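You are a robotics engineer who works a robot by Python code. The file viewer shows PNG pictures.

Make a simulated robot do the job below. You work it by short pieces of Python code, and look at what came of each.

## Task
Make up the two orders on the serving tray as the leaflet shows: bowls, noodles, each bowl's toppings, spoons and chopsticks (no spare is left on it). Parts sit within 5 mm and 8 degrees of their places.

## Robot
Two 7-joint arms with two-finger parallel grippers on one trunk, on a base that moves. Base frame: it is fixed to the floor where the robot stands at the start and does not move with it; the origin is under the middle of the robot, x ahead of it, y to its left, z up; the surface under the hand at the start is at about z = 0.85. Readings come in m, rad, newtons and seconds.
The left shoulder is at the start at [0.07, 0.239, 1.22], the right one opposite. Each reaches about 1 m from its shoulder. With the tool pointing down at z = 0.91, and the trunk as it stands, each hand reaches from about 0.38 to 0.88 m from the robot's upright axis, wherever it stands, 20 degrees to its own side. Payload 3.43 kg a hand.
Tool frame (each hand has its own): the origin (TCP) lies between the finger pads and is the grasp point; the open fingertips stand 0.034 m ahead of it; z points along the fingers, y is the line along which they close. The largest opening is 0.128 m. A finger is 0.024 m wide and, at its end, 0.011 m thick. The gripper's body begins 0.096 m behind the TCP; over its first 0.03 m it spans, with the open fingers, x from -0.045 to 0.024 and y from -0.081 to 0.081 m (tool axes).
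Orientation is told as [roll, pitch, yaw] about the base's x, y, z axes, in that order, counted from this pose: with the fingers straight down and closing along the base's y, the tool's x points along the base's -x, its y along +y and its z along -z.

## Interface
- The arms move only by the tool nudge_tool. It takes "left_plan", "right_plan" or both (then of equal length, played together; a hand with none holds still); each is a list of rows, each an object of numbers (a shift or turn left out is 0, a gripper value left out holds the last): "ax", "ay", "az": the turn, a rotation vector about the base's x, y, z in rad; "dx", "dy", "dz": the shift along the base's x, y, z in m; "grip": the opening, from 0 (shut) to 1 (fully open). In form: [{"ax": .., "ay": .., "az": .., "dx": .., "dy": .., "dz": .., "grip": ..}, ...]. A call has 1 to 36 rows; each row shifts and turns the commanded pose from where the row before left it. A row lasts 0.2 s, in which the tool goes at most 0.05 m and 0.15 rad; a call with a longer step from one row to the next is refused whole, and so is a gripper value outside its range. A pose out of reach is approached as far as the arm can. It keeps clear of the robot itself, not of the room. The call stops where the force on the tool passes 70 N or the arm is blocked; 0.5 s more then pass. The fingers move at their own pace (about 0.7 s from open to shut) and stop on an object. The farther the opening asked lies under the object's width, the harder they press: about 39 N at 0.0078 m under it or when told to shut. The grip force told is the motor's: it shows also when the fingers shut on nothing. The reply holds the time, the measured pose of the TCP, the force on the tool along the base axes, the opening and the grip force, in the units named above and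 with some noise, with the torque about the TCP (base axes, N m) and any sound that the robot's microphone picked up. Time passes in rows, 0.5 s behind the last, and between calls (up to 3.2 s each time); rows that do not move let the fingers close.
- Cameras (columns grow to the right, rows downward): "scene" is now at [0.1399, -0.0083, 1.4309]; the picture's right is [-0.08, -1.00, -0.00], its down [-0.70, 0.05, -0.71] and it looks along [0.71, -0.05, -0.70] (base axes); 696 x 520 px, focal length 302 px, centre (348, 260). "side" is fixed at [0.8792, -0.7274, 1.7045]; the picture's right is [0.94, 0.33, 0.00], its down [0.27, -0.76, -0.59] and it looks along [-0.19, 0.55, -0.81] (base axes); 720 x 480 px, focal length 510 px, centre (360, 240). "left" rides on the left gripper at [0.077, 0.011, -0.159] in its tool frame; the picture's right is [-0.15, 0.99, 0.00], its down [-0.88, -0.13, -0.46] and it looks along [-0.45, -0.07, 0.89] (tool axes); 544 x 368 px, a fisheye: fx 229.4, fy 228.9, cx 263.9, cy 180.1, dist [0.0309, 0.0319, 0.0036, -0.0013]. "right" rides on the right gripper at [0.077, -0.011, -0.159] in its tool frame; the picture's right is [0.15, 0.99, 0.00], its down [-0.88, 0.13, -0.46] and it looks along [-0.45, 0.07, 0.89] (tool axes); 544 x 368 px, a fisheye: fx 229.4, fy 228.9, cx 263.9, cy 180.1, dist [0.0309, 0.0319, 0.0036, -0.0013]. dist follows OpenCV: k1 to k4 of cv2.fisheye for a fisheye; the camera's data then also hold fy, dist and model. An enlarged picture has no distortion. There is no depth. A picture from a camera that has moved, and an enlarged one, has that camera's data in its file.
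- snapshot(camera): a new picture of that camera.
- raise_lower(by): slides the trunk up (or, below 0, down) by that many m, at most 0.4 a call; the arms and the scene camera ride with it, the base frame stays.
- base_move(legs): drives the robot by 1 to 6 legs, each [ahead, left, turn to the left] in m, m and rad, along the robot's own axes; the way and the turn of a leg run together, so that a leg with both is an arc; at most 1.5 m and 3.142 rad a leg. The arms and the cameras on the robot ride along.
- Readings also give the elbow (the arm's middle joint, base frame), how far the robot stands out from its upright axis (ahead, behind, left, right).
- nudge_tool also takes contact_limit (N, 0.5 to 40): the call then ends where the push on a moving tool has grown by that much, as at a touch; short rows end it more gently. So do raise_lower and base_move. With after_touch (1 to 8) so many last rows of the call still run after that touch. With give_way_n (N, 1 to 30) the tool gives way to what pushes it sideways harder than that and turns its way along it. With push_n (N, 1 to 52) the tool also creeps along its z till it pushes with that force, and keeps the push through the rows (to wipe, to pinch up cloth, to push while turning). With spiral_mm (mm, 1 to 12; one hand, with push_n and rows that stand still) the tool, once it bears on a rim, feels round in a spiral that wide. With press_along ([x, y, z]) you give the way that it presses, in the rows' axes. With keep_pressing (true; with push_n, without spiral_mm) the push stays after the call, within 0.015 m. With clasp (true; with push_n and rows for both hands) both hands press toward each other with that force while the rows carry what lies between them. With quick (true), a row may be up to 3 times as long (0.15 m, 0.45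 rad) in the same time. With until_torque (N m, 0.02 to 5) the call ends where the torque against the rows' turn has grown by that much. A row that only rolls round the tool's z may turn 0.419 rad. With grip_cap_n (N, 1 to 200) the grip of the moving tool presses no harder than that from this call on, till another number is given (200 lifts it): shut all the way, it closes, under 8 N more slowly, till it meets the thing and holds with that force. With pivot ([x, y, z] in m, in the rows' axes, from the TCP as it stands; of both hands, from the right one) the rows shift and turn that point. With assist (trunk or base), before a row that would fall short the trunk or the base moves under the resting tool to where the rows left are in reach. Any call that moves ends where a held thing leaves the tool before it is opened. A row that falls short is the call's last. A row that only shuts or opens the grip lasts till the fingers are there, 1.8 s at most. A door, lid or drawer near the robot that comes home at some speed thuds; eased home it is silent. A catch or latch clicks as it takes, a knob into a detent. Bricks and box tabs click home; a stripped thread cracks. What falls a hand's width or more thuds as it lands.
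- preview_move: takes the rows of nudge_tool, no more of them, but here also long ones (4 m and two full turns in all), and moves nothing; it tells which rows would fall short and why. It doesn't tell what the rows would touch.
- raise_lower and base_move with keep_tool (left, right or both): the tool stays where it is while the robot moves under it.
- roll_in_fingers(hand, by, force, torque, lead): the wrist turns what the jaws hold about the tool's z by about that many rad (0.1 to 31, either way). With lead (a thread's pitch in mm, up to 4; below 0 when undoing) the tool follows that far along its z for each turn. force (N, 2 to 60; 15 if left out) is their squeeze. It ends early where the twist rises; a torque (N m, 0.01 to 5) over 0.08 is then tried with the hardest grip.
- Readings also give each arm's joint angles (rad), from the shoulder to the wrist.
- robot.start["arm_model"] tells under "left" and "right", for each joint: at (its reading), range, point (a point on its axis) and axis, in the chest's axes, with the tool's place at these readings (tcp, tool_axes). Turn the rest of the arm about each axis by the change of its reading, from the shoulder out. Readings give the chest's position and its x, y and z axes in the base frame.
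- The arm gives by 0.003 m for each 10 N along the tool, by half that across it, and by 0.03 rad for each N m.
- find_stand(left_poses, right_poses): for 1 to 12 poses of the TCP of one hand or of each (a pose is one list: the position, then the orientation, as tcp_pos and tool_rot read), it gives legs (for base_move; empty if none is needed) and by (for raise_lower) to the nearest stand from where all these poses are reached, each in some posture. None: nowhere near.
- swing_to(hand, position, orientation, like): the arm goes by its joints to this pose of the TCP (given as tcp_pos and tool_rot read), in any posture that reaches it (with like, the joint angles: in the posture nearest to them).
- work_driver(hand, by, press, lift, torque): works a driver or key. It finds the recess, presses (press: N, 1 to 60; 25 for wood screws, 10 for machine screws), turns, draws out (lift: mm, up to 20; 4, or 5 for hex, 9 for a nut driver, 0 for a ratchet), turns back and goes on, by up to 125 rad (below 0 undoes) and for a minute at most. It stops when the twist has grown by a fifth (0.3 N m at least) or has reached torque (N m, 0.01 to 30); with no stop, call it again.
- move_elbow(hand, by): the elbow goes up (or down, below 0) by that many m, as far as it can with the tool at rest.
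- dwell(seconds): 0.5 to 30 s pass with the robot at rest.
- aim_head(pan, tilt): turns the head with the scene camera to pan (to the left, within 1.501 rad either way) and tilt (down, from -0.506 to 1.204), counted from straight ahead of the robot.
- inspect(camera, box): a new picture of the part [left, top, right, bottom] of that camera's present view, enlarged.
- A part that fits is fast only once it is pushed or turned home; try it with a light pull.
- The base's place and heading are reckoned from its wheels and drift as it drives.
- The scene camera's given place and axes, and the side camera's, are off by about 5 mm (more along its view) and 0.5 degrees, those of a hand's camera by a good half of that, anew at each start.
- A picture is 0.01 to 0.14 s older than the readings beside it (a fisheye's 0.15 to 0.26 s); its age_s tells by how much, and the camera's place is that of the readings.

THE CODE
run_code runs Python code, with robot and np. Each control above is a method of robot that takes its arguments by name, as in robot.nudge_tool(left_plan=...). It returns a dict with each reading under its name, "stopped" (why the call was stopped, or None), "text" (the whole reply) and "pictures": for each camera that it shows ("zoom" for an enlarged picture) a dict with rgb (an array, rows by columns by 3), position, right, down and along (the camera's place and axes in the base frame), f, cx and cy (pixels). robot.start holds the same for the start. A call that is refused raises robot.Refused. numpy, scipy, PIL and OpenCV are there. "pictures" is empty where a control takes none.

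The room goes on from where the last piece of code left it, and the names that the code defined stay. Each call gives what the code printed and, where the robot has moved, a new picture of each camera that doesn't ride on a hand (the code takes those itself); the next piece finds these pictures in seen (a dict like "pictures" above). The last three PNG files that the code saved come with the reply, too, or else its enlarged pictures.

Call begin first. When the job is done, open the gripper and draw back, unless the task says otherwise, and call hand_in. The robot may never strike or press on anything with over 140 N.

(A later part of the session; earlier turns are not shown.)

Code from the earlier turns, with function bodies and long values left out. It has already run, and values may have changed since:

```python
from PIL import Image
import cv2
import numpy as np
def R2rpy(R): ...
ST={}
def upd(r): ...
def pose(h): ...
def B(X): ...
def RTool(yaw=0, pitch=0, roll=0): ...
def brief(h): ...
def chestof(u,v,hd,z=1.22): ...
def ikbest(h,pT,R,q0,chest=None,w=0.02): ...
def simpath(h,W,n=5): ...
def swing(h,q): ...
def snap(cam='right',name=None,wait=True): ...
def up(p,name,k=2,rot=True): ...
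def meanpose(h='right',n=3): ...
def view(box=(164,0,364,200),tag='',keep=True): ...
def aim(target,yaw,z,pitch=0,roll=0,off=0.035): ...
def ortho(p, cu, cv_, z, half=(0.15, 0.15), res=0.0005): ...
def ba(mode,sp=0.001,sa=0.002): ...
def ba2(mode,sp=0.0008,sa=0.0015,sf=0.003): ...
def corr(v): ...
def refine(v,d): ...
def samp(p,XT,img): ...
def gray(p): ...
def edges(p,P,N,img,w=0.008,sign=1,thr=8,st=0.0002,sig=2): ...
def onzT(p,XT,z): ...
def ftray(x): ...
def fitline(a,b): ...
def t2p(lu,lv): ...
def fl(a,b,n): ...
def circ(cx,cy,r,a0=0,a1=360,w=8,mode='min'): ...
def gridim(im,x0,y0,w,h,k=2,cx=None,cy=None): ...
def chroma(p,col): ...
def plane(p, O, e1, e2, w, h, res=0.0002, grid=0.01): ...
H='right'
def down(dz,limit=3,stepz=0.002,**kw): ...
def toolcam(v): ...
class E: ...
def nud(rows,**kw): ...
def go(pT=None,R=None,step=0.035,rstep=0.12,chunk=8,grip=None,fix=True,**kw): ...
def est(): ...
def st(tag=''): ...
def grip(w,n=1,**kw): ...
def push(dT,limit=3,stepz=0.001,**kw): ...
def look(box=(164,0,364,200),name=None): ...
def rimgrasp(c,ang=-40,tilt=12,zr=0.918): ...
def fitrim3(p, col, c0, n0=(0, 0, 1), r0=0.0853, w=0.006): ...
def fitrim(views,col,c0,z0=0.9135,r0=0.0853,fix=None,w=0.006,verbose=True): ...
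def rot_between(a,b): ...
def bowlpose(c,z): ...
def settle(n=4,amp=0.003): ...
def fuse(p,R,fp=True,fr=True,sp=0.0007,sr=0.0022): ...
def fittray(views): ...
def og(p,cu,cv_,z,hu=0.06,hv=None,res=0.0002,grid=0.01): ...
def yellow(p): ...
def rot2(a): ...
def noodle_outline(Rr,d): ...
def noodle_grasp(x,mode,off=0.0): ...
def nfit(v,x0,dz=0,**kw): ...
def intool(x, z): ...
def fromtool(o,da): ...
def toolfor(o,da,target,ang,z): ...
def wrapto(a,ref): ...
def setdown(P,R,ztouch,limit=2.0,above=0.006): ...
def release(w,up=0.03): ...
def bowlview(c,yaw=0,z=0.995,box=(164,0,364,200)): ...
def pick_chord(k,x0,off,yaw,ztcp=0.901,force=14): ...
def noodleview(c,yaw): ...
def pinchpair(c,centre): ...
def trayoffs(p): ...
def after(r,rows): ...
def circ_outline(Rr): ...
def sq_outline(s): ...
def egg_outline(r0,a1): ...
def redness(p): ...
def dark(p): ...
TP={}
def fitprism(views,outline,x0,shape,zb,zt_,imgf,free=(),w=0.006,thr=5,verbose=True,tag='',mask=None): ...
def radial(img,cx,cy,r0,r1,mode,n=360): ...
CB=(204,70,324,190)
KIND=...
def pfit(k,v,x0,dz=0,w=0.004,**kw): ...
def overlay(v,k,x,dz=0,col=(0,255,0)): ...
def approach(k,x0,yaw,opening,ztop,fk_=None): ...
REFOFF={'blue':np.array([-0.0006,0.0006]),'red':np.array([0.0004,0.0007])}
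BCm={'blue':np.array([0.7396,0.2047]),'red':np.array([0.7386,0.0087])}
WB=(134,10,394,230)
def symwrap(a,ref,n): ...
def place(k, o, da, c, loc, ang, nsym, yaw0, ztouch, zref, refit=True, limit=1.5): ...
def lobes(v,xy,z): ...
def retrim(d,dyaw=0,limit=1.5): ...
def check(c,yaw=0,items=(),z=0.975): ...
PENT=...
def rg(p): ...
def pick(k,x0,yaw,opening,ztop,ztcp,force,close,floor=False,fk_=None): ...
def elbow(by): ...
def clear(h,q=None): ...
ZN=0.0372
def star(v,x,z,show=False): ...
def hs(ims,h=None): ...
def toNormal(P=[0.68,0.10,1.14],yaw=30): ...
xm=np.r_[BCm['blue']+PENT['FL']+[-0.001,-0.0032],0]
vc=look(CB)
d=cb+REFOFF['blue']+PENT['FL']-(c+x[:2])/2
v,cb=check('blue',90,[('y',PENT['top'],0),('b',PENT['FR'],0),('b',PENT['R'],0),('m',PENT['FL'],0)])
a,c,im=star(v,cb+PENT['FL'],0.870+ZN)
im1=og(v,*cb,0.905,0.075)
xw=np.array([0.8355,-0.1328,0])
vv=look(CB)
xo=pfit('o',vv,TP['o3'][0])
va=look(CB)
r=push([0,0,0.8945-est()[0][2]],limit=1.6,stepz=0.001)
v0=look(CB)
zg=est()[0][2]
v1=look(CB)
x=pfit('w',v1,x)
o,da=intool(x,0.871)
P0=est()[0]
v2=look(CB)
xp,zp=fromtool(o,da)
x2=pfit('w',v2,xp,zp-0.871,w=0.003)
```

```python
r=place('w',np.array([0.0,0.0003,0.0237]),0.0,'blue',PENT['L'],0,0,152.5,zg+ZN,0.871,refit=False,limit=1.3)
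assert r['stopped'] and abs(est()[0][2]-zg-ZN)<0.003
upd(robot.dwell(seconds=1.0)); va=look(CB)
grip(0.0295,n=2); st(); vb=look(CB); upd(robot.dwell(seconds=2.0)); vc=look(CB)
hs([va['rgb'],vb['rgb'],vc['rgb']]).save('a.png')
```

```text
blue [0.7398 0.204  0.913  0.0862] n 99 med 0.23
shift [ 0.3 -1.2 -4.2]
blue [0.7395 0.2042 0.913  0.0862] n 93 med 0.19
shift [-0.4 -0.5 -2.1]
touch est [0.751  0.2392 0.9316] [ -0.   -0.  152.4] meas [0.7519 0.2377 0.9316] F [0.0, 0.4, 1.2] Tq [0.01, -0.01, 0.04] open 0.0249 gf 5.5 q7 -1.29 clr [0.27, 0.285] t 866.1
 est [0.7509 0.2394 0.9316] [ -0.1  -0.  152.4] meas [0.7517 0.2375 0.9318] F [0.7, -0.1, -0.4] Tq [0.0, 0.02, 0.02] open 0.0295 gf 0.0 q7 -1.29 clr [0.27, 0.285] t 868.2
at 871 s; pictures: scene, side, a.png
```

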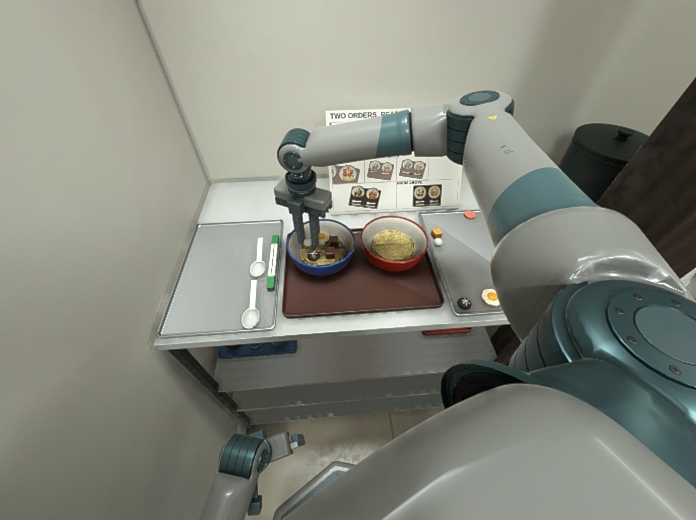

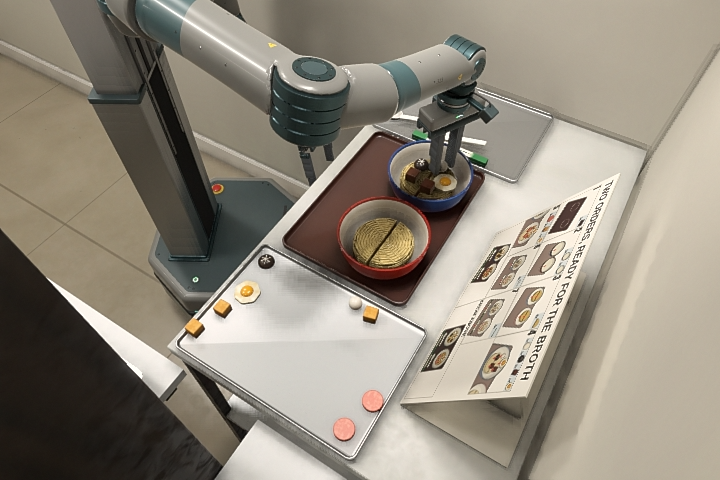

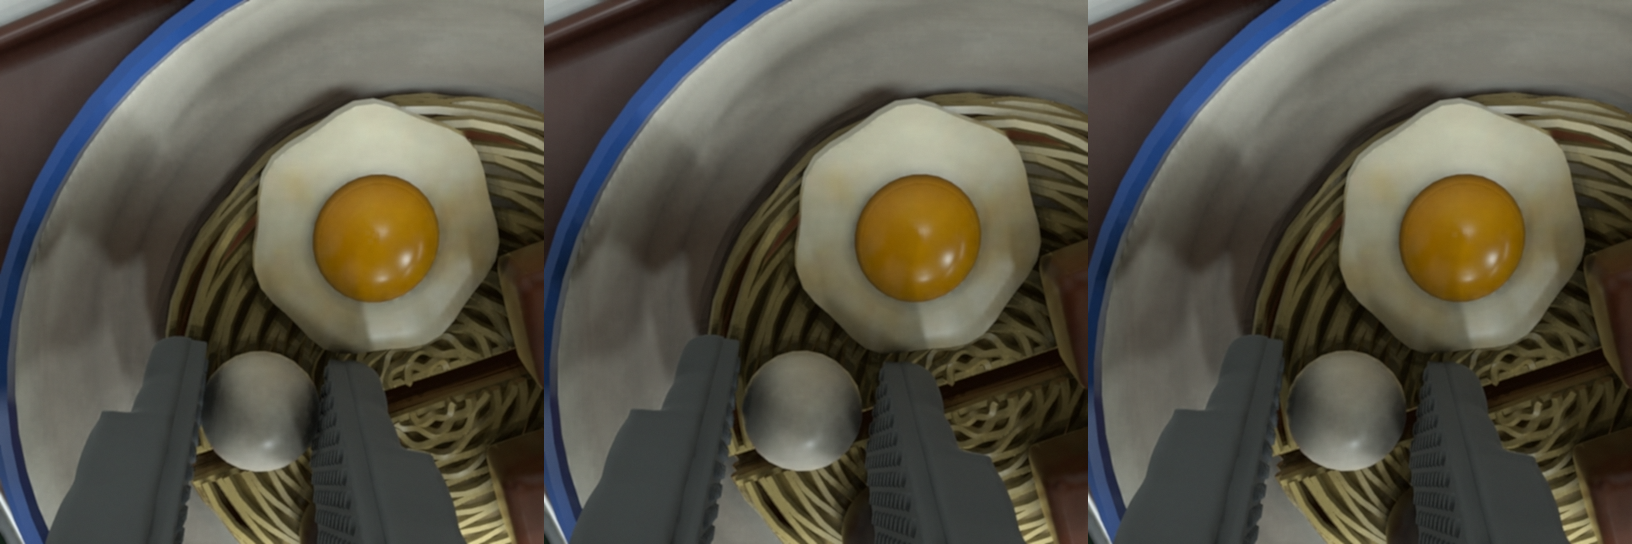

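```python
nud([dict(dz=0.002)]*6+[dict(dz=0.006)]*5)
def white(p):
    im=cv2.GaussianBlur(p['rgb'].astype(np.float32),(0,0),0.7); return -255*(im[...,0]+im[...,1]-2*im[...,2])/(im.sum(2)+20)
KIND['W']=(circ_outline,[0.0119],0.861,0.871,white,2)
items_b=[('y',PENT['top'],0),('b',PENT['FR'],0),('b',PENT['R'],0),('m',PENT['FL'],0),('W',PENT['L'],0)]
v,cb=check('blue',120,items_b); im1=og(v,*cb,0.904,0.075)
upd(robot.dwell(seconds=10)); v=look((164,0,364,200)); x=pfit('W',v,[*(cb+PENT['L']),0],ZN); print((x[:2]-cb-PENT['L'])*1e3)
hs([im1,og(v,*cb,0.904,0.075)]).save('a.png')
```

```text
blue y off bowl mm [0.5 1. ] deg 0.0
blue b off bowl mm [-2.3 -0.2] deg -1.4
blue b off bowl mm [0.8 1.1] deg -1.0
blue m off bowl mm [-0.8  0.1] deg 0.0
blue W off bowl mm [ 0.4 -0.2] deg 0.0
W uv [0.7514 0.2395] deg 0.0 shape [0.0119 0.8982 0.9082] n 45 med 0.43
[ 0.3814 -0.2245]
at 887 s; pictures: scene, side, a.png
```

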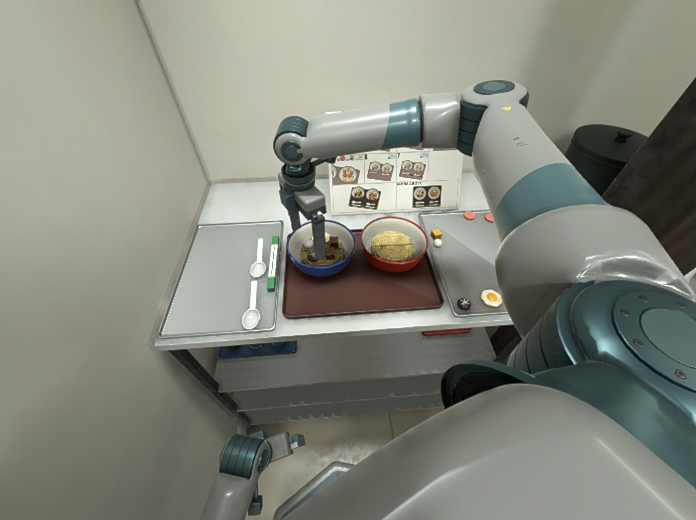

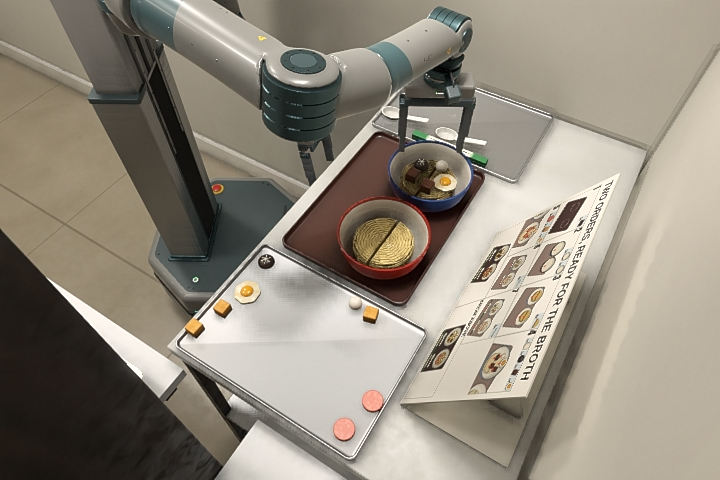

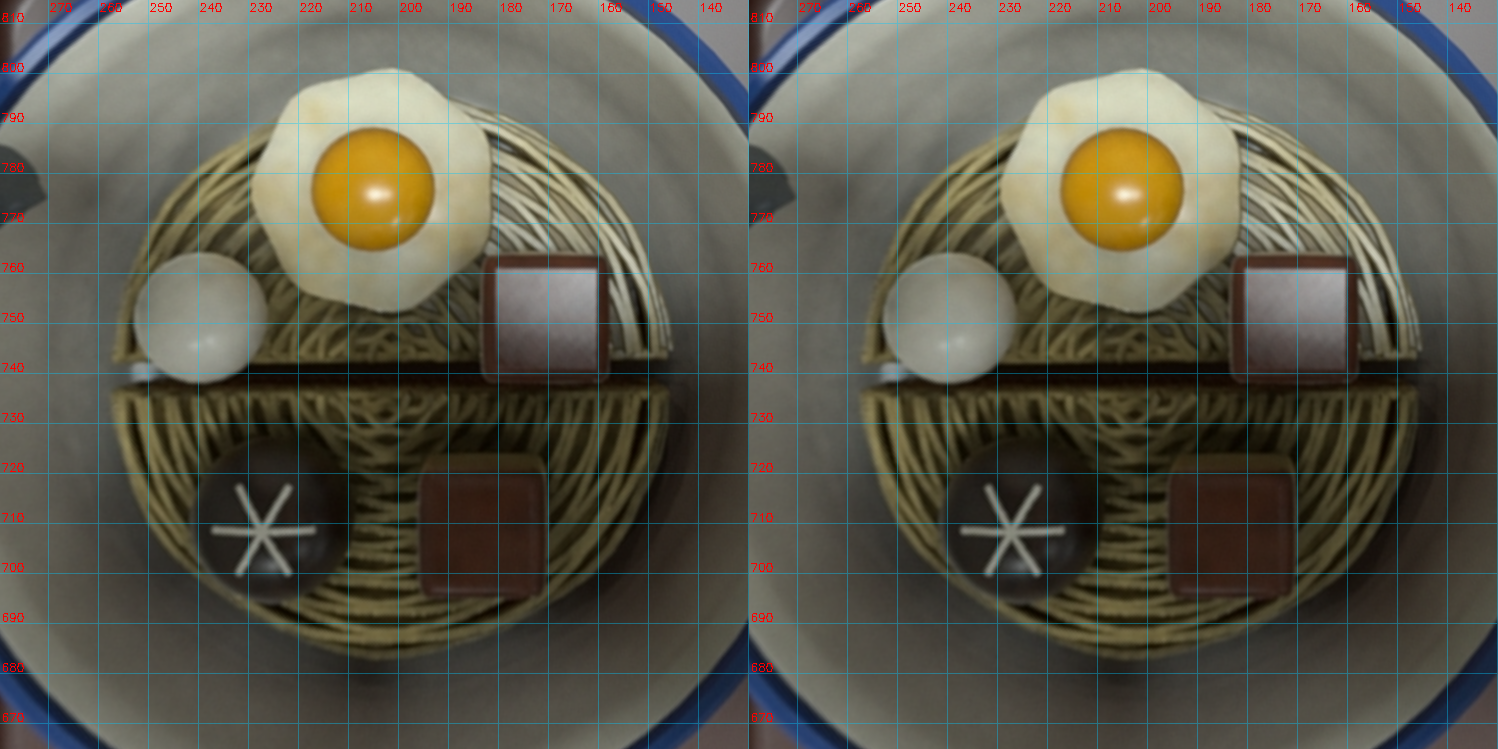

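```python
go([*est()[0][:2],1.0],fix=False); go([0.64,-0.1,1.0],RTool(20),step=0.028,chunk=4,fix=False)
xe=np.array([0.5680,-0.2148,np.radians(80.7)])
o,da,o2,da2,zg=pick('e',xe,-9.3,0.056,0.868,0.0009,6,0.03,floor=True,fk_='y')
v=look(CB); xp,zp=fromtool(o,da); xy=pfit('y',v,xp,zp-0.859); oy=intool(xy,zp)[0]; print(oy)
```

```text
y uv [ 0.5678 -0.2155] deg 80.7 shape [0.0122 0.862  0.862 ] n 48 med 0.2
y uv [ 0.5683 -0.2128] deg 80.7 shape [0.0122 0.862  0.862 ] n 48 med 0.39
floor est [ 0.5682 -0.2126  0.888 ] [-0.1  0.1 -9.3] meas [ 0.5679 -0.2119  0.888 ] F [-0.3, 1.1, 0.7] Tq [0.05, 0.0, 0.05] open 0.0569 gf 0.2 q7 1.009 clr [0.525, 0.09] t 908.0
e uv [ 0.5685 -0.2144] deg 83.1 shape [0.0245 0.0007 0.8555 0.859 ] n 76 med 0.28
gripped est [ 0.5679 -0.2126  0.8888] [-0.1  0.1 -9.3] meas [ 0.5679 -0.2126  0.8881] F [-0.3, 0.4, -0.2] Tq [0.01, -0.01, 0.02] open 0.0484 gf 6.5 q7 1.005 clr [0.525, 0.089] t 910.2
e uv [ 0.5686 -0.2125] deg 83.1 shape [0.0245 0.0007 0.8555 0.859 ] n 78 med 0.23
[-0.0005  0.0003  0.0298] 92.5
lifted est [ 0.5683 -0.2125  0.99  ] [-0.1  0.1 -9.4] meas [ 0.5685 -0.2123  0.99  ] F [-0.1, 0.2, -0.2] Tq [0.02, -0.02, -0.03] open 0.0484 gf 6.6 q7 0.955 clr [0.526, 0.098] t 913.3
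e uv [ 0.5686 -0.2123] deg 84.1 shape [0.0245 0.0007 0.957  0.9605] n 84 med 0.29
[0.     0.0004 0.0298] 93.5
y uv [ 0.5686 -0.2123] deg 83.1 shape [0.0122 0.9635 0.9635] n 48 med 0.35
[-0.      0.0003  0.0298]
at 914 s; pictures: scene, side, a.png
```

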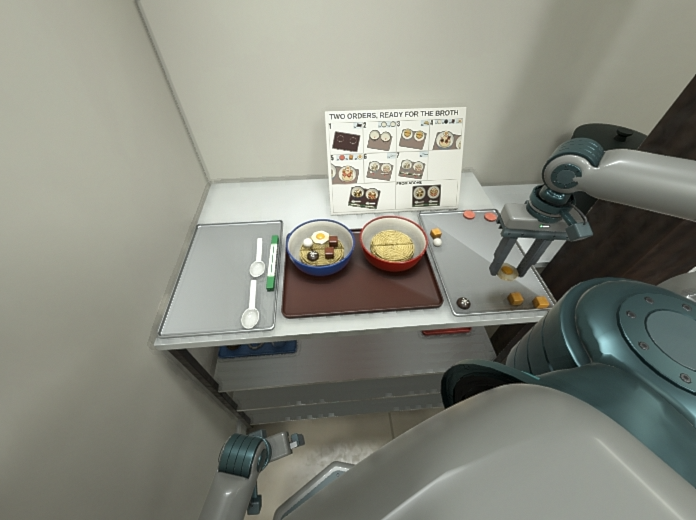

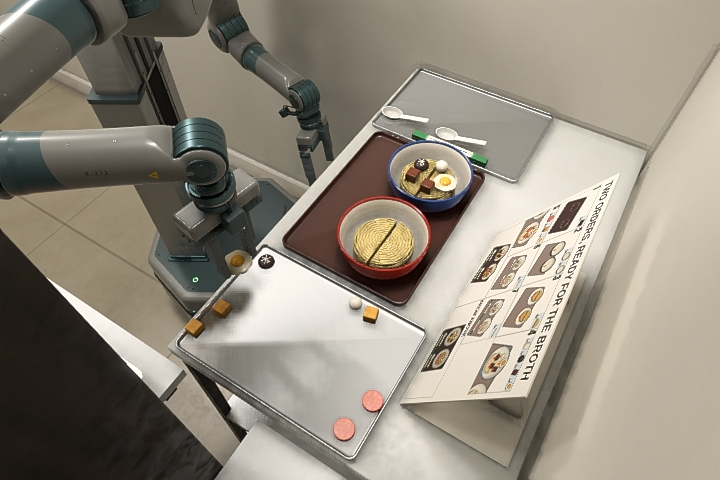

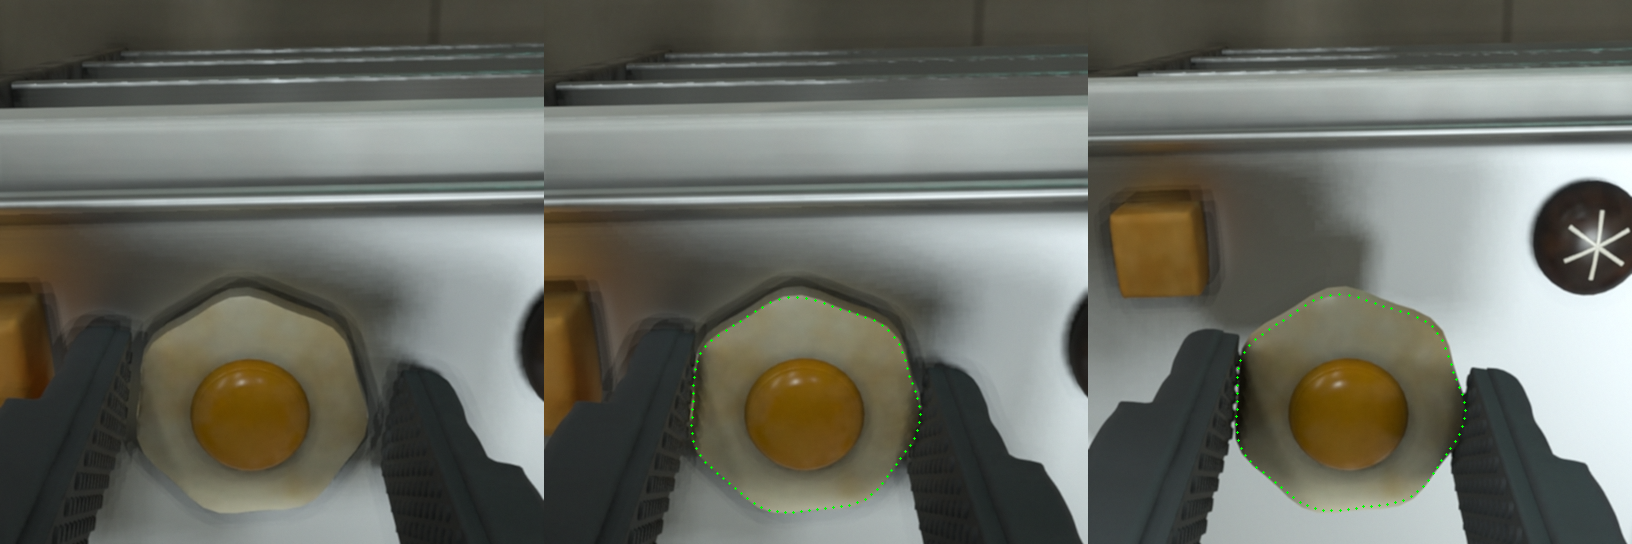

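```python
r=place('e',np.array([0.0,0.0003,0.0298]),np.radians(93),'red',np.array([0.0376,0]),np.pi/2,7,0,0.9255,0.859,refit=False)
assert r['stopped'] and abs(est()[0][2]-0.9255)<0.003
release(0.054)
v,cb=check('red',0,[('y',PENT['top'],0)]); Image.fromarray(og(v,*cb,0.896,0.075)).save('b.png')
go([*est()[0][:2],0.995],fix=False); go([0.86,-0.2,0.995],step=0.025,chunk=3,fix=False); go([0.88,-0.269,0.99],step=0.02,chunk=1,fix=False); brief(H)
o,da,o2,da2,zg=pick('h',TP['h1'][0],0,0.044,0.863,0.0012,6,0.02,floor=True)
```

```text
red [0.7392 0.0088 0.913  0.0862] n 104 med 0.01
shift [ 1.6  0.5 -3.8]
red [0.7392 0.0093 0.913  0.0862] n 105 med 0.19
shift [-0.1  0.6 -2. ]
touch est [0.7772 0.0097 0.9244] [ 0.  0. -3.] meas [0.7772 0.0098 0.9244] F [-0.4, 0.9, 0.9] Tq [-0.01, 0.04, 0.0] open 0.0484 gf 6.4 q7 1.072 clr [0.492, 0.111] t 925.0
open est [0.7772 0.0097 0.9244] [ 0.  0. -3.] meas [0.7776 0.0096 0.9239] F [0.2, 0.8, -0.2] Tq [-0.02, 0.02, 0.0] open 0.0543 gf 0.1 q7 1.07 clr [0.491, 0.112] t 925.7
red y off bowl mm [2.1 1.3] deg 0.0
right T [ 0.8802 -0.2698  0.9901] rpy [ 0.2 -0.1  0.3] F [-0.5, 0.6, 0.4] open 0.1104 gf 0.0 elb [ 0.54 -0.3   1.26] clr (np.float64(0.525), np.float64(0.063)) q [ 1.45  1.37 -1.57  1.01  1.62 -1.45  0.18] t 937.3
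h uv [ 0.8803 -0.2689] deg -0.0 shape [0.0176 0.8555 0.8618] n 48 med 0.21
h uv [ 0.8796 -0.2672] deg -0.0 shape [0.0176 0.8555 0.8618] n 48 med 0.2
floor est [ 0.8797 -0.2678  0.8885] [ 0.1 -0.  -0. ] meas [ 0.8798 -0.2687  0.8885] F [0.8, -0.5, 0.1] Tq [-0.01, 0.04, 0.01] open 0.0434 gf 0.1 q7 0.133 clr [0.525, 0.083] t 951.0
h uv [ 0.8803 -0.2684] deg -0.0 shape [0.0176 0.8555 0.8618] n 48 med 0.2
gripped est [ 0.8797 -0.268   0.8896] [ 0.1 -0.1 -0.1] meas [ 0.8802 -0.2678  0.8899] F [-0.2, 0.2, 1.2] Tq [0.05, 0.02, 0.0] open 0.0349 gf 8.0 q7 0.134 clr [0.524, 0.082] t 953.6
h uv [ 0.8796 -0.2677] deg -0.0 shape [0.0176 0.8555 0.8618] n 47 med 0.2
[0.0002 0.0003 0.0278] 0.1
lifted est [ 0.8796 -0.2673  0.9901] [ 0.1 -0.1 -0.1] meas [ 0.8793 -0.2662  0.9902] F [0.0, -0.1, -0.6] Tq [-0.01, -0.02, -0.02] open 0.0349 gf 8.2 q7 0.192 clr [0.525, 0.063] t 956.6
h uv [ 0.8793 -0.2672] deg -0.0 shape [0.0176 0.9559 0.9622] n 48 med 0.01
[0.0004 0.0002 0.0278] 0.1
at 957 s; pictures: scene, side, b.png, a.png
```

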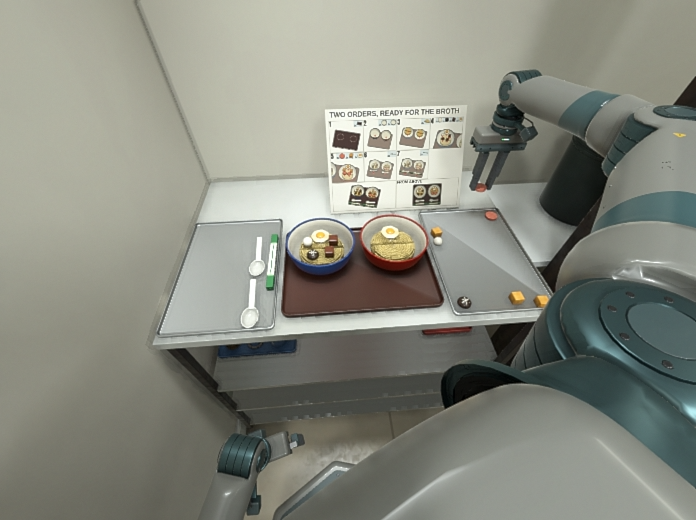

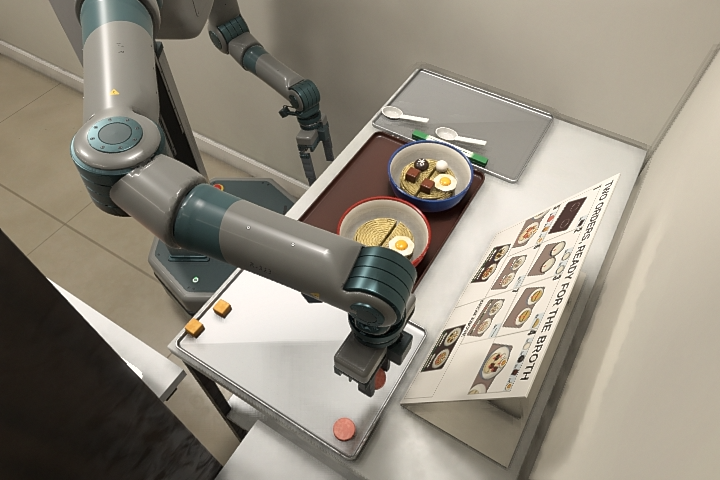

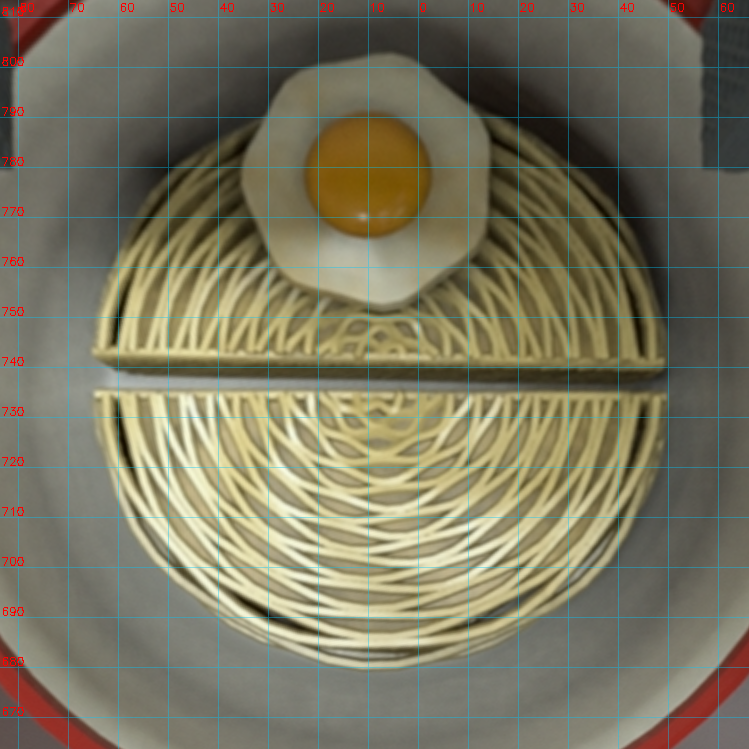

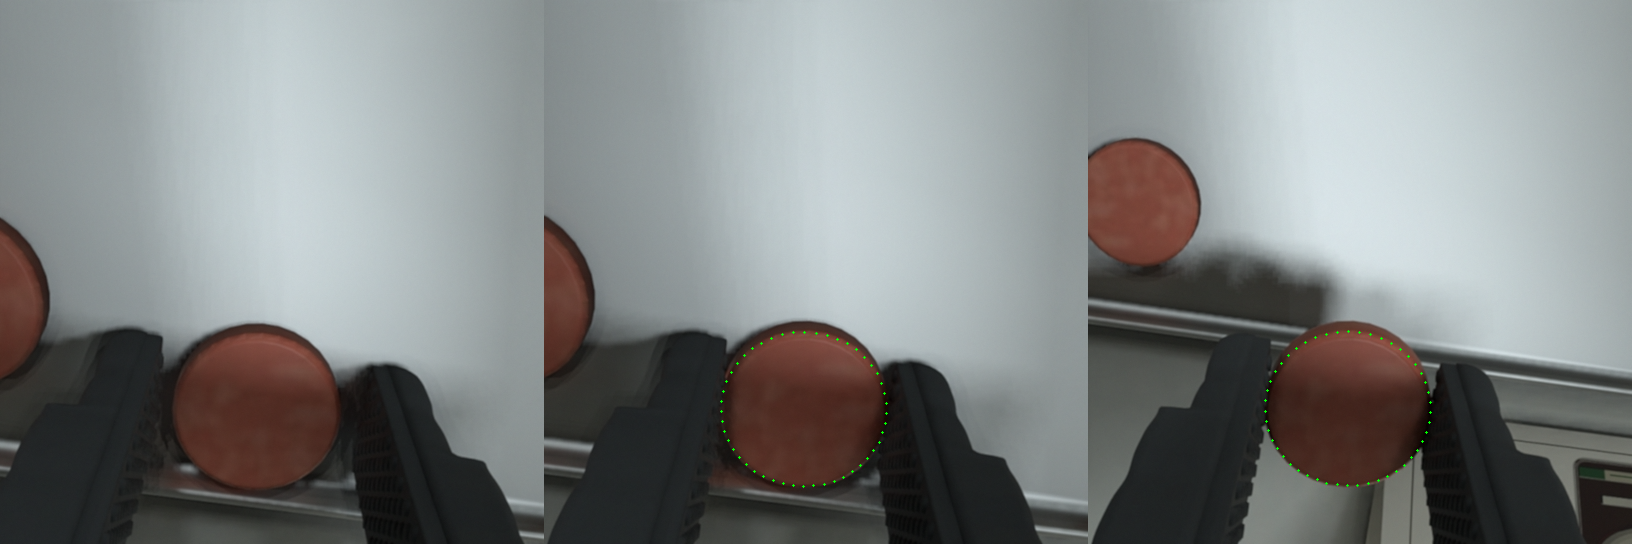

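```python
r=place('h',np.array([0.0003,0.0003,0.0278]),0.0,'red',PENT['FL'],0,0,0,0.926,0.8618,refit=False)
assert r['stopped'] and abs(est()[0][2]-0.926)<0.003
release(0.041)
v,cb=check('red',90,[('y',PENT['top'],0),('h',PENT['FL'],0)]); Image.fromarray(og(v,*cb,0.897,0.075)).save('b.png')
go([*est()[0][:2],0.995],fix=False); go([0.865,-0.22,0.995],step=0.025,chunk=3,fix=False); go([0.865,-0.3326,0.99],step=0.015,chunk=1,fix=False); brief(H)
```

```text
red [0.7383 0.0087 0.913  0.0862] n 53 med 0.2
shift [-1.   0.1 -4.4]
red [0.7379 0.0078 0.913  0.0862] n 49 med 0.15
shift [-0.3 -1.4 -2.1]
touch est [0.7086 0.0305 0.9257] [ 0.  0. -0.] meas [0.7081 0.0309 0.9257] F [-0.4, -0.6, 0.5] Tq [0.01, 0.01, -0.03] open 0.0349 gf 8.0 q7 1.232 clr [0.47, 0.095] t 967.6
open est [0.7086 0.0305 0.9257] [-0.  0. -0.] meas [0.7081 0.0306 0.9258] F [-1.4, -0.1, 0.5] Tq [-0.02, -0.02, -0.04] open 0.0407 gf 0.1 q7 1.227 clr [0.471, 0.094] t 968.5
red y off bowl mm [2. 1.] deg 0.0
red h off bowl mm [-0.  -0.4] deg 0.0
right T [ 0.8657 -0.3323  0.9885] rpy [-0.2 -0.1 89.9] F [0.2, -1.2, 0.2] open 0.1098 gf 0.2 elb [ 0.52 -0.31  1.27] clr (np.float64(0.526), np.float64(0.049)) q [ 1.28  1.42 -1.38  0.92  1.59 -1.47 -1.53] t 989.8
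at 990 s; pictures: scene, side, b.png
```

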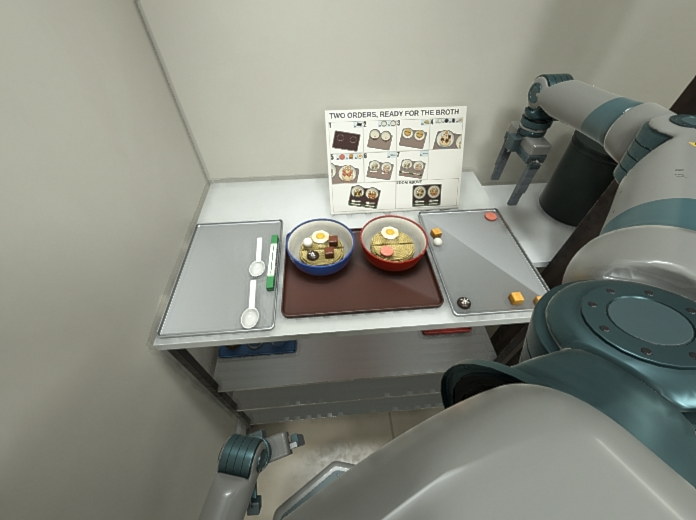

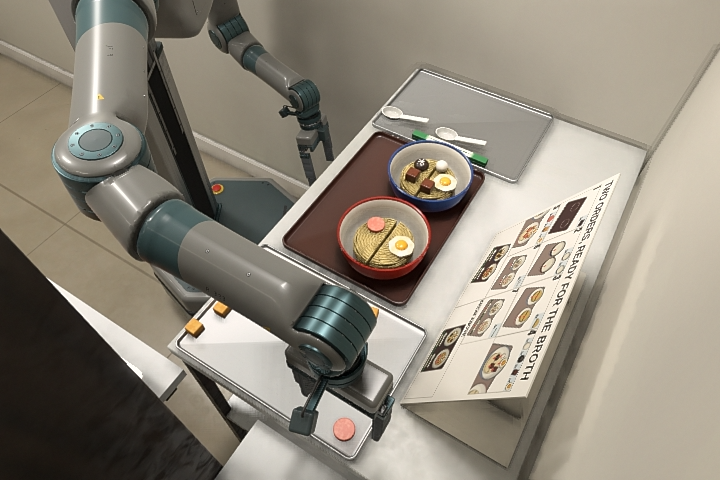

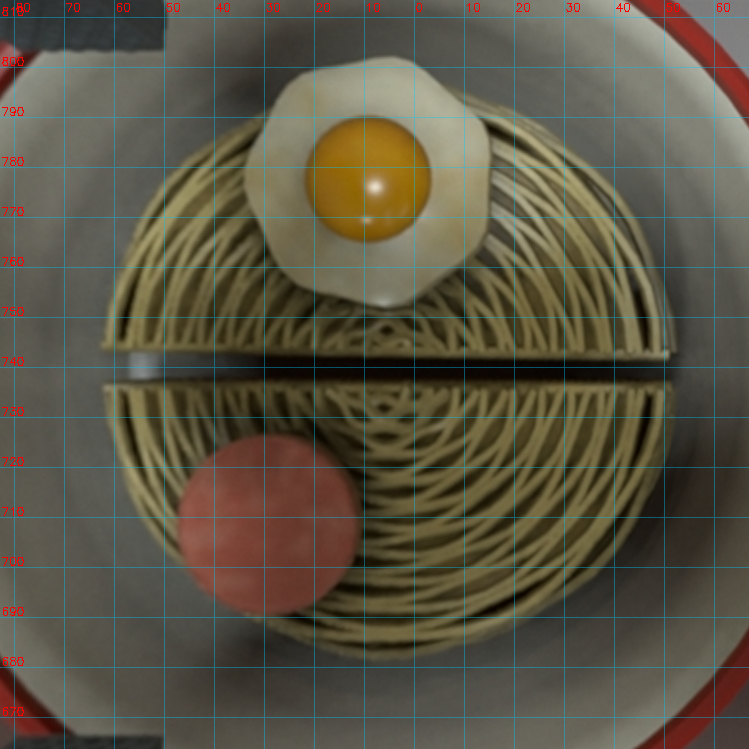

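```python
o,da,o2,da2,zg=pick('h',TP['h2'][0],90,0.042,0.863,0.0012,6,0.02,floor=True)
assert np.linalg.norm(o2-o)<0.0015 and ST['right_opening']>0.033
go([0.865,-0.22,0.995],step=0.02,chunk=2,fix=False)
r=place('h',(o+o2)/2,0.0,'red',PENT['FR'],0,0,90,0.926,0.8618,refit=False)
assert r['stopped'] and abs(est()[0][2]-0.926)<0.003
release(0.041)
v,cb=check('red',0,[('y',PENT['top'],0),('h',PENT['FL'],0),('h',PENT['FR'],0)]); Image.fromarray(og(v,*cb,0.897,0.075)).save('b.png')
```

```text
h uv [ 0.8644 -0.3329] deg 0.0 shape [0.0176 0.8555 0.8618] n 48 med 0.22
h uv [ 0.8636 -0.3315] deg 0.0 shape [0.0176 0.8555 0.8618] n 48 med 0.2
floor est [ 0.8634 -0.3319  0.8882] [-0.1 -0.1 89.9] meas [ 0.8629 -0.3322  0.8882] F [0.2, 0.0, -0.1] Tq [-0.02, -0.01, -0.01] open 0.0426 gf 0.2 q7 -1.58 clr [0.526, 0.062] t 1002.0
h uv [ 0.8632 -0.3326] deg 0.0 shape [0.0176 0.8555 0.8618] n 48 med 0.22
gripped est [ 0.8638 -0.3315  0.8894] [-0.1 -0.2 89.9] meas [ 0.8653 -0.3311  0.8898] F [0.0, -0.6, 0.1] Tq [0.01, -0.02, -0.01] open 0.035 gf 5.7 q7 -1.58 clr [0.526, 0.064] t 1004.0
h uv [ 0.8635 -0.3322] deg 0.0 shape [0.0176 0.8555 0.8618] n 47 med 0.38
[0.001  0.0005 0.0276] -89.9
lifted est [ 0.8645 -0.332   0.9907] [-0.1 -0.1 89.9] meas [ 0.8653 -0.3329  0.9917] F [0.9, 0.0, 0.2] Tq [-0.03, 0.0, -0.03] open 0.035 gf 5.9 q7 -1.527 clr [0.526, 0.049] t 1007.0
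h uv [ 0.8641 -0.3333] deg 0.0 shape [0.0176 0.957  0.9633] n 48 med 0.19
[0.0014 0.0004 0.0276] -89.9
red [0.7386 0.0084 0.913  0.0862] n 65 med 0.18
shift [-0.  -0.3 -4.5]
red [0.7387 0.0074 0.913  0.0862] n 66 med 0.01
shift [ 0.4 -1.7 -2. ]
touch est [ 0.7096 -0.012   0.9263] [-0.   0.  90.1] meas [ 0.7098 -0.012   0.9263] F [0.0, 0.6, 0.8] Tq [0.03, -0.01, 0.0] open 0.035 gf 5.9 q7 -0.447 clr [0.525, 0.063] t 1020.5
open est [ 0.7096 -0.012   0.9263] [-0.   0.  90.1] meas [ 0.7095 -0.0117  0.9264] F [-0.2, -0.1, 0.4] Tq [0.0, -0.01, 0.02] open 0.0413 gf 0.0 q7 -0.447 clr [0.525, 0.064] t 1021.3
red y off bowl mm [2.1 1.3] deg 0.0
red h off bowl mm [-0.2  0.2] deg 0.0
red h off bowl mm [ 0.8 -1.3] deg 0.0
at 1029 s; pictures: scene, side, a.png, b.png
```

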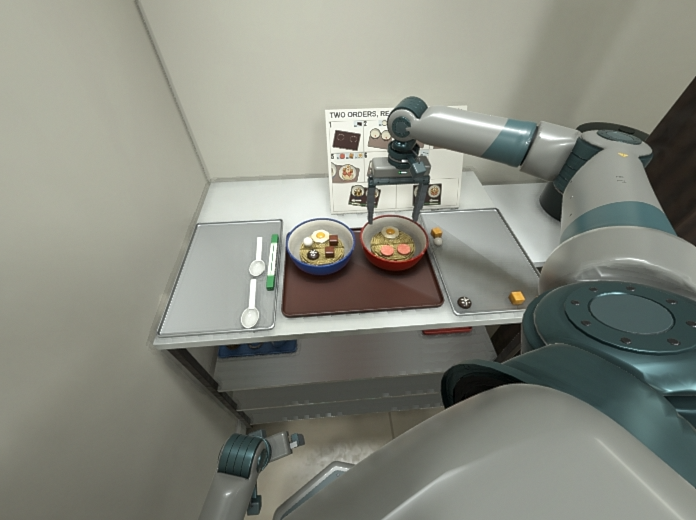

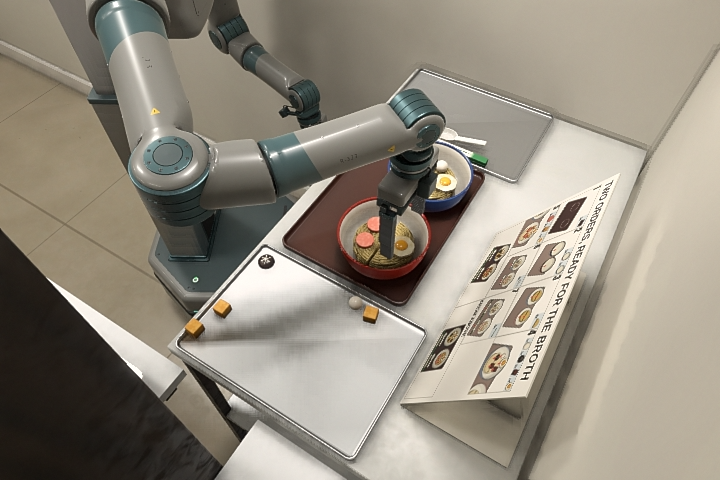

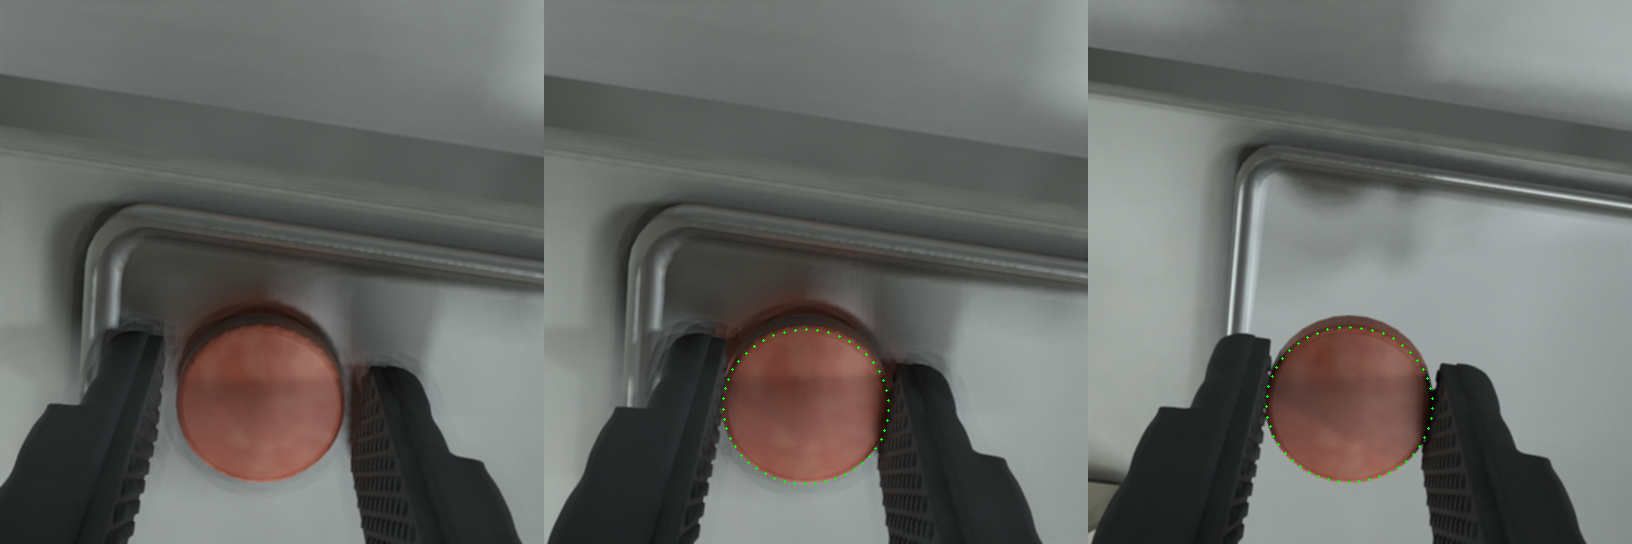

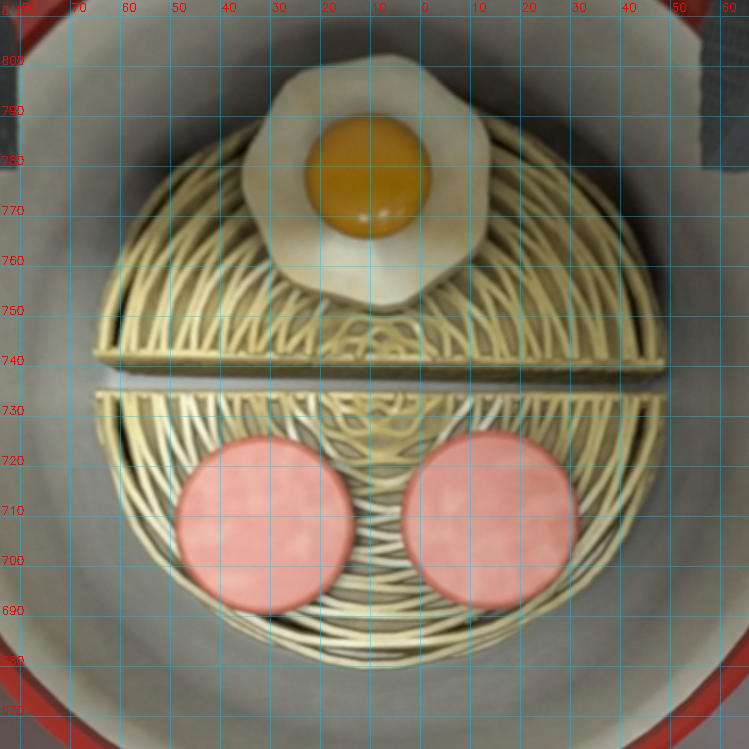

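```python
def rel(dT,n=1):
    d=B(dT)/n; return nud([dict(dx=d[0],dy=d[1],dz=d[2])]*n)
def retouch(k,c,loc,yaw,opening,close,rel_w):
    x=np.r_[BCm[c]+loc,0]
    go([*est()[0][:2],max(0.975,est()[0][2])],fix=False); go([*x[:2],0.975],RTool(yaw),grip=opening); go([*x[:2],0.955],step=0.01)
    for z in(0.945,0.941):
        v=look(CB); x=pfit(k,v,x,ZN,verbose=False); go([*x[:2],z],step=0.005,fix=False)
    r=push([0,0,0.922-0.941],limit=1.6,stepz=0.0007); st('down'); assert r['stopped'] and abs(est()[0][2]-0.925)<0.003
    nud([dict(dz=0.0011)]); grip(close,n=2,grip_cap_n=6)
    v=look(WB); cb=fitrim([v],c,BCm[c],fix=[0.913,0.0862])[:2]
    vc=look(CB); x=pfit(k,vc,[*est()[0][:2],0],ZN); d=cb+REFOFF[c]+loc-x[:2]; print('move',d*1e3); assert np.linalg.norm(d)<0.005
    rel([0,0,0.003]); rel([d[0],d[1],0]); r=push([0,0,-0.008],limit=1.5,stepz=0.0005); st('touch' if r['stopped'] else 'NO touch')
    release(rel_w)
retouch('h','red',PENT['FR'],90,0.043,0.02,0.041)
retouch('y','red',np.array([0.0372,0]),0,0.057,0.03,0.054)
v,cb=check('red',90,[('y',PENT['top'],0),('h',PENT['FL'],0),('h',PENT['FR'],0)]); Image.fromarray(og(v,*cb,0.897,0.075)).save('b.png')
```

```text
down est [ 0.7096 -0.0138  0.9251] [-0.2  0.  89.9] meas [ 0.7093 -0.0138  0.9251] F [-0.1, 0.6, 1.0] Tq [0.03, 0.01, -0.01] open 0.0434 gf 0.1 q7 -0.436 clr [0.525, 0.063] t 1042.8
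red [0.7379 0.0083 0.913  0.0862] n 59 med 0.19
h uv [ 0.7095 -0.0138] deg 0.0 shape [0.0176 0.8927 0.899 ] n 48 med 0.23
move [-0.9935  1.2218]
touch est [ 0.7088 -0.0123  0.9263] [-0.1  0.  89.8] meas [ 0.7087 -0.0126  0.9263] F [0.1, 0.3, 1.1] Tq [0.0, -0.05, 0.01] open 0.0348 gf 8.2 q7 -0.438 clr [0.525, 0.063] t 1049.6
open est [ 0.7088 -0.0123  0.9263] [-0.1  0.  89.8] meas [ 0.7084 -0.0123  0.9265] F [-0.4, -0.2, -0.2] Tq [-0.01, 0.0, -0.03] open 0.0397 gf 0.2 q7 -0.435 clr [0.525, 0.063] t 1050.7
down est [0.7778 0.011  0.9241] [0.1 0.  0.1] meas [0.7773 0.011  0.9241] F [0.2, 0.0, 0.8] Tq [0.01, 0.05, -0.02] open 0.0566 gf 0.1 q7 1.0 clr [0.489, 0.107] t 1066.7
red [0.7388 0.0087 0.913  0.0862] n 105 med 0.21
y uv [0.7776 0.0115] deg 0.0 shape [0.0122 0.8992 0.8992] n 48 med 0.2
move [-1.1662 -2.0866]
touch est [0.7764 0.0088 0.9265] [-0.   0.   0.1] meas [0.7763 0.0086 0.9265] F [-0.2, 0.3, 1.5] Tq [0.0, 0.0, 0.0] open 0.0483 gf 5.3 q7 1.007 clr [0.491, 0.106] t 1073.3
open est [0.7764 0.0088 0.9265] [-0.  0.  0.] meas [0.7758 0.0088 0.9264] F [-0.8, 0.1, -0.1] Tq [-0.01, 0.0, 0.02] open 0.0542 gf 0.1 q7 1.011 clr [0.492, 0.105] t 1074.4
red y off bowl mm [ 0.5 -0.2] deg 0.0
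red h off bowl mm [0.1 0.3] deg 0.0
red h off bowl mm [0.1 0.1] deg 0.0
at 1082 s; pictures: scene, side, b.png
```

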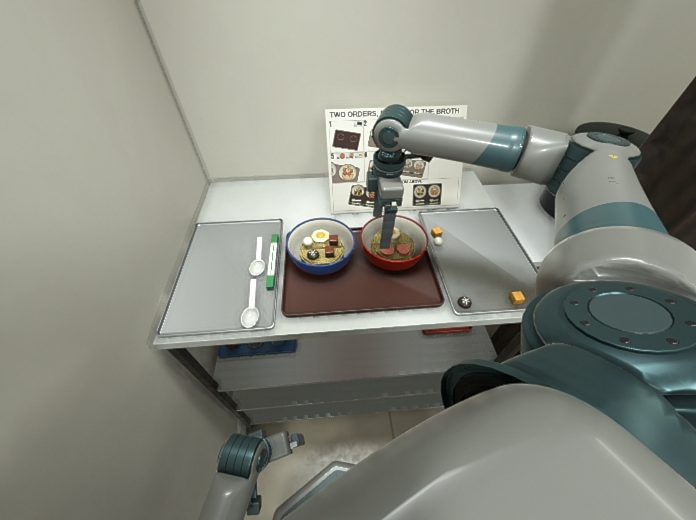

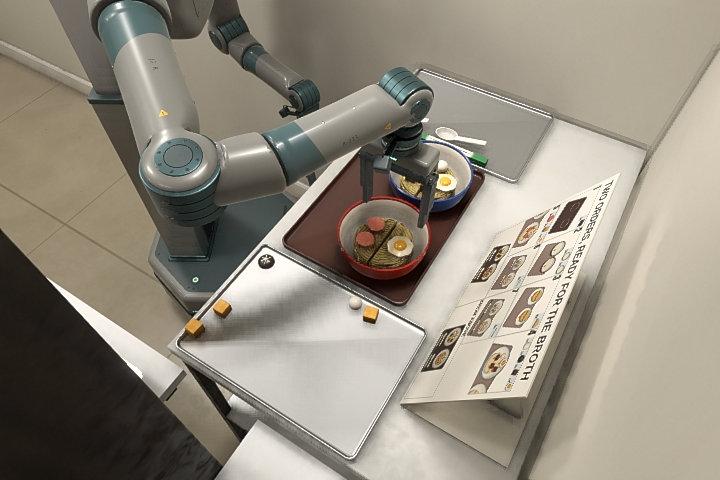

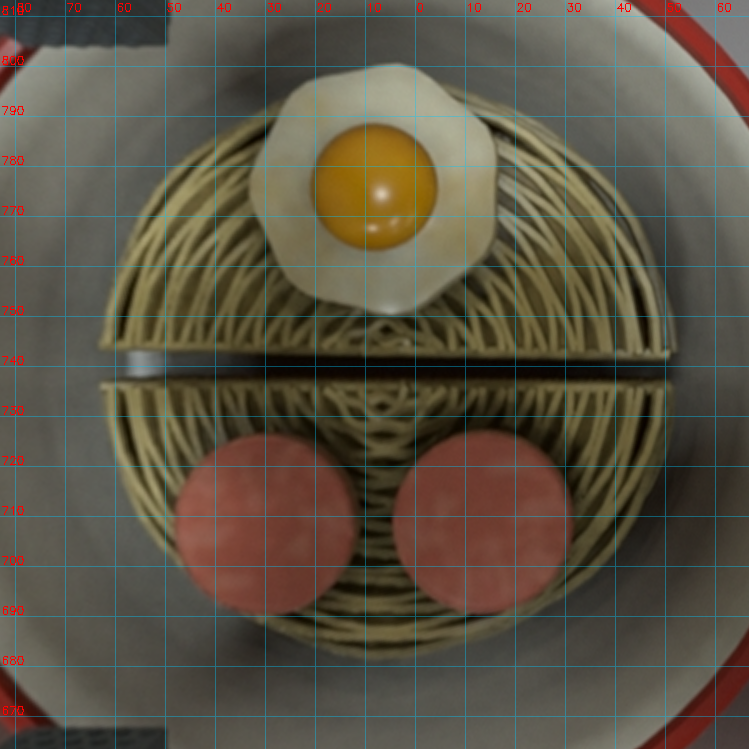

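```python
o,da,o2,da2,zg=pick('o',TP['o3'][0],14,0.034,0.877,0.9000,7,0.01)
assert np.linalg.norm(o2-o)<0.0016 and ST['right_opening']>0.021
oo=(o+o2)/2; oo[1]=0.0003
r=place('o',oo,0.0,'red',np.array([0.0110,0.0354]),0,4,0,zg+ZN+0.0007,0.8745,refit=False)
assert r['stopped'] and abs(est()[0][2]-zg-ZN)<0.0035
release(0.030)
v,cb=check('red',0,[('y',PENT['top'],0),('h',PENT['FL'],0),('h',PENT['FR'],0),('o',PENT['L'],0)]); Image.fromarray(og(v,*cb,0.905,0.075)).save('b.png')
```

```text
o uv [ 0.7956 -0.1344] deg 12.0 shape [0.0235 0.857  0.8745] n 48 med 0.47
o uv [ 0.7958 -0.1356] deg 16.3 shape [0.0235 0.857  0.8745] n 48 med 0.61
 est [ 0.7958 -0.1354  0.9002] [-0.1  0.1 14. ] meas [ 0.7953 -0.1354  0.9007] F [0.5, 0.0, 0.1] Tq [-0.01, 0.02, -0.04] open 0.0344 gf 0.1 q7 0.443 clr [0.526, 0.049] t 1093.6
o uv [ 0.7963 -0.1346] deg 15.8 shape [0.0235 0.857  0.8745] n 48 med 0.54
gripped est [ 0.7958 -0.1354  0.9002] [-0.1  0.1 14. ] meas [ 0.7951 -0.1357  0.9012] F [-0.3, -1.2, 0.2] Tq [0.0, 0.01, 0.0] open 0.0233 gf 7.8 q7 0.442 clr [0.526, 0.048] t 1095.4
o uv [ 0.7963 -0.1348] deg 14.2 shape [0.0235 0.857  0.8745] n 48 med 0.4
[-0.0006  0.0005  0.0258] 0.2
lifted est [ 0.796  -0.1353  0.99  ] [-0.1  0.1 14. ] meas [ 0.7961 -0.1351  0.9901] F [-0.1, 0.2, -0.4] Tq [-0.02, -0.03, -0.01] open 0.0233 gf 8.7 q7 0.452 clr [0.526, 0.041] t 1098.4
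o uv [ 0.7963 -0.1345] deg 13.7 shape [0.0235 0.9467 0.9642] n 48 med 0.21
[-0.0006  0.0005  0.0258] -0.3
red [0.7389 0.009  0.913  0.0862] n 101 med 0.2
shift [ 0.6  0.9 -2.9]
red [0.7386 0.0084 0.913  0.0862] n 102 med 0.39
shift [-0.5 -0.8 -1.7]
touch est [0.7497 0.0448 0.9379] [-0.1  0.  -0.1] meas [0.7504 0.0455 0.9379] F [-0.8, -0.3, 0.9] Tq [0.03, -0.03, 0.02] open 0.0233 gf 8.2 q7 1.138 clr [0.455, 0.117] t 1109.1
open est [0.7497 0.0448 0.9379] [-0.1  0.  -0.1] meas [0.7507 0.0452 0.9374] F [0.7, 0.0, 0.4] Tq [0.0, -0.01, 0.01] open 0.0295 gf 0.0 q7 1.134 clr [0.456, 0.117] t 1109.8
red y off bowl mm [ 0.3 -0.1] deg 0.0
red h off bowl mm [-0.1  0. ] deg 0.0
red h off bowl mm [ 0.4 -0.1] deg 0.0
red o off bowl mm [0.7 1.8] deg -0.1
at 1114 s; pictures: scene, side, a.png, b.png
```

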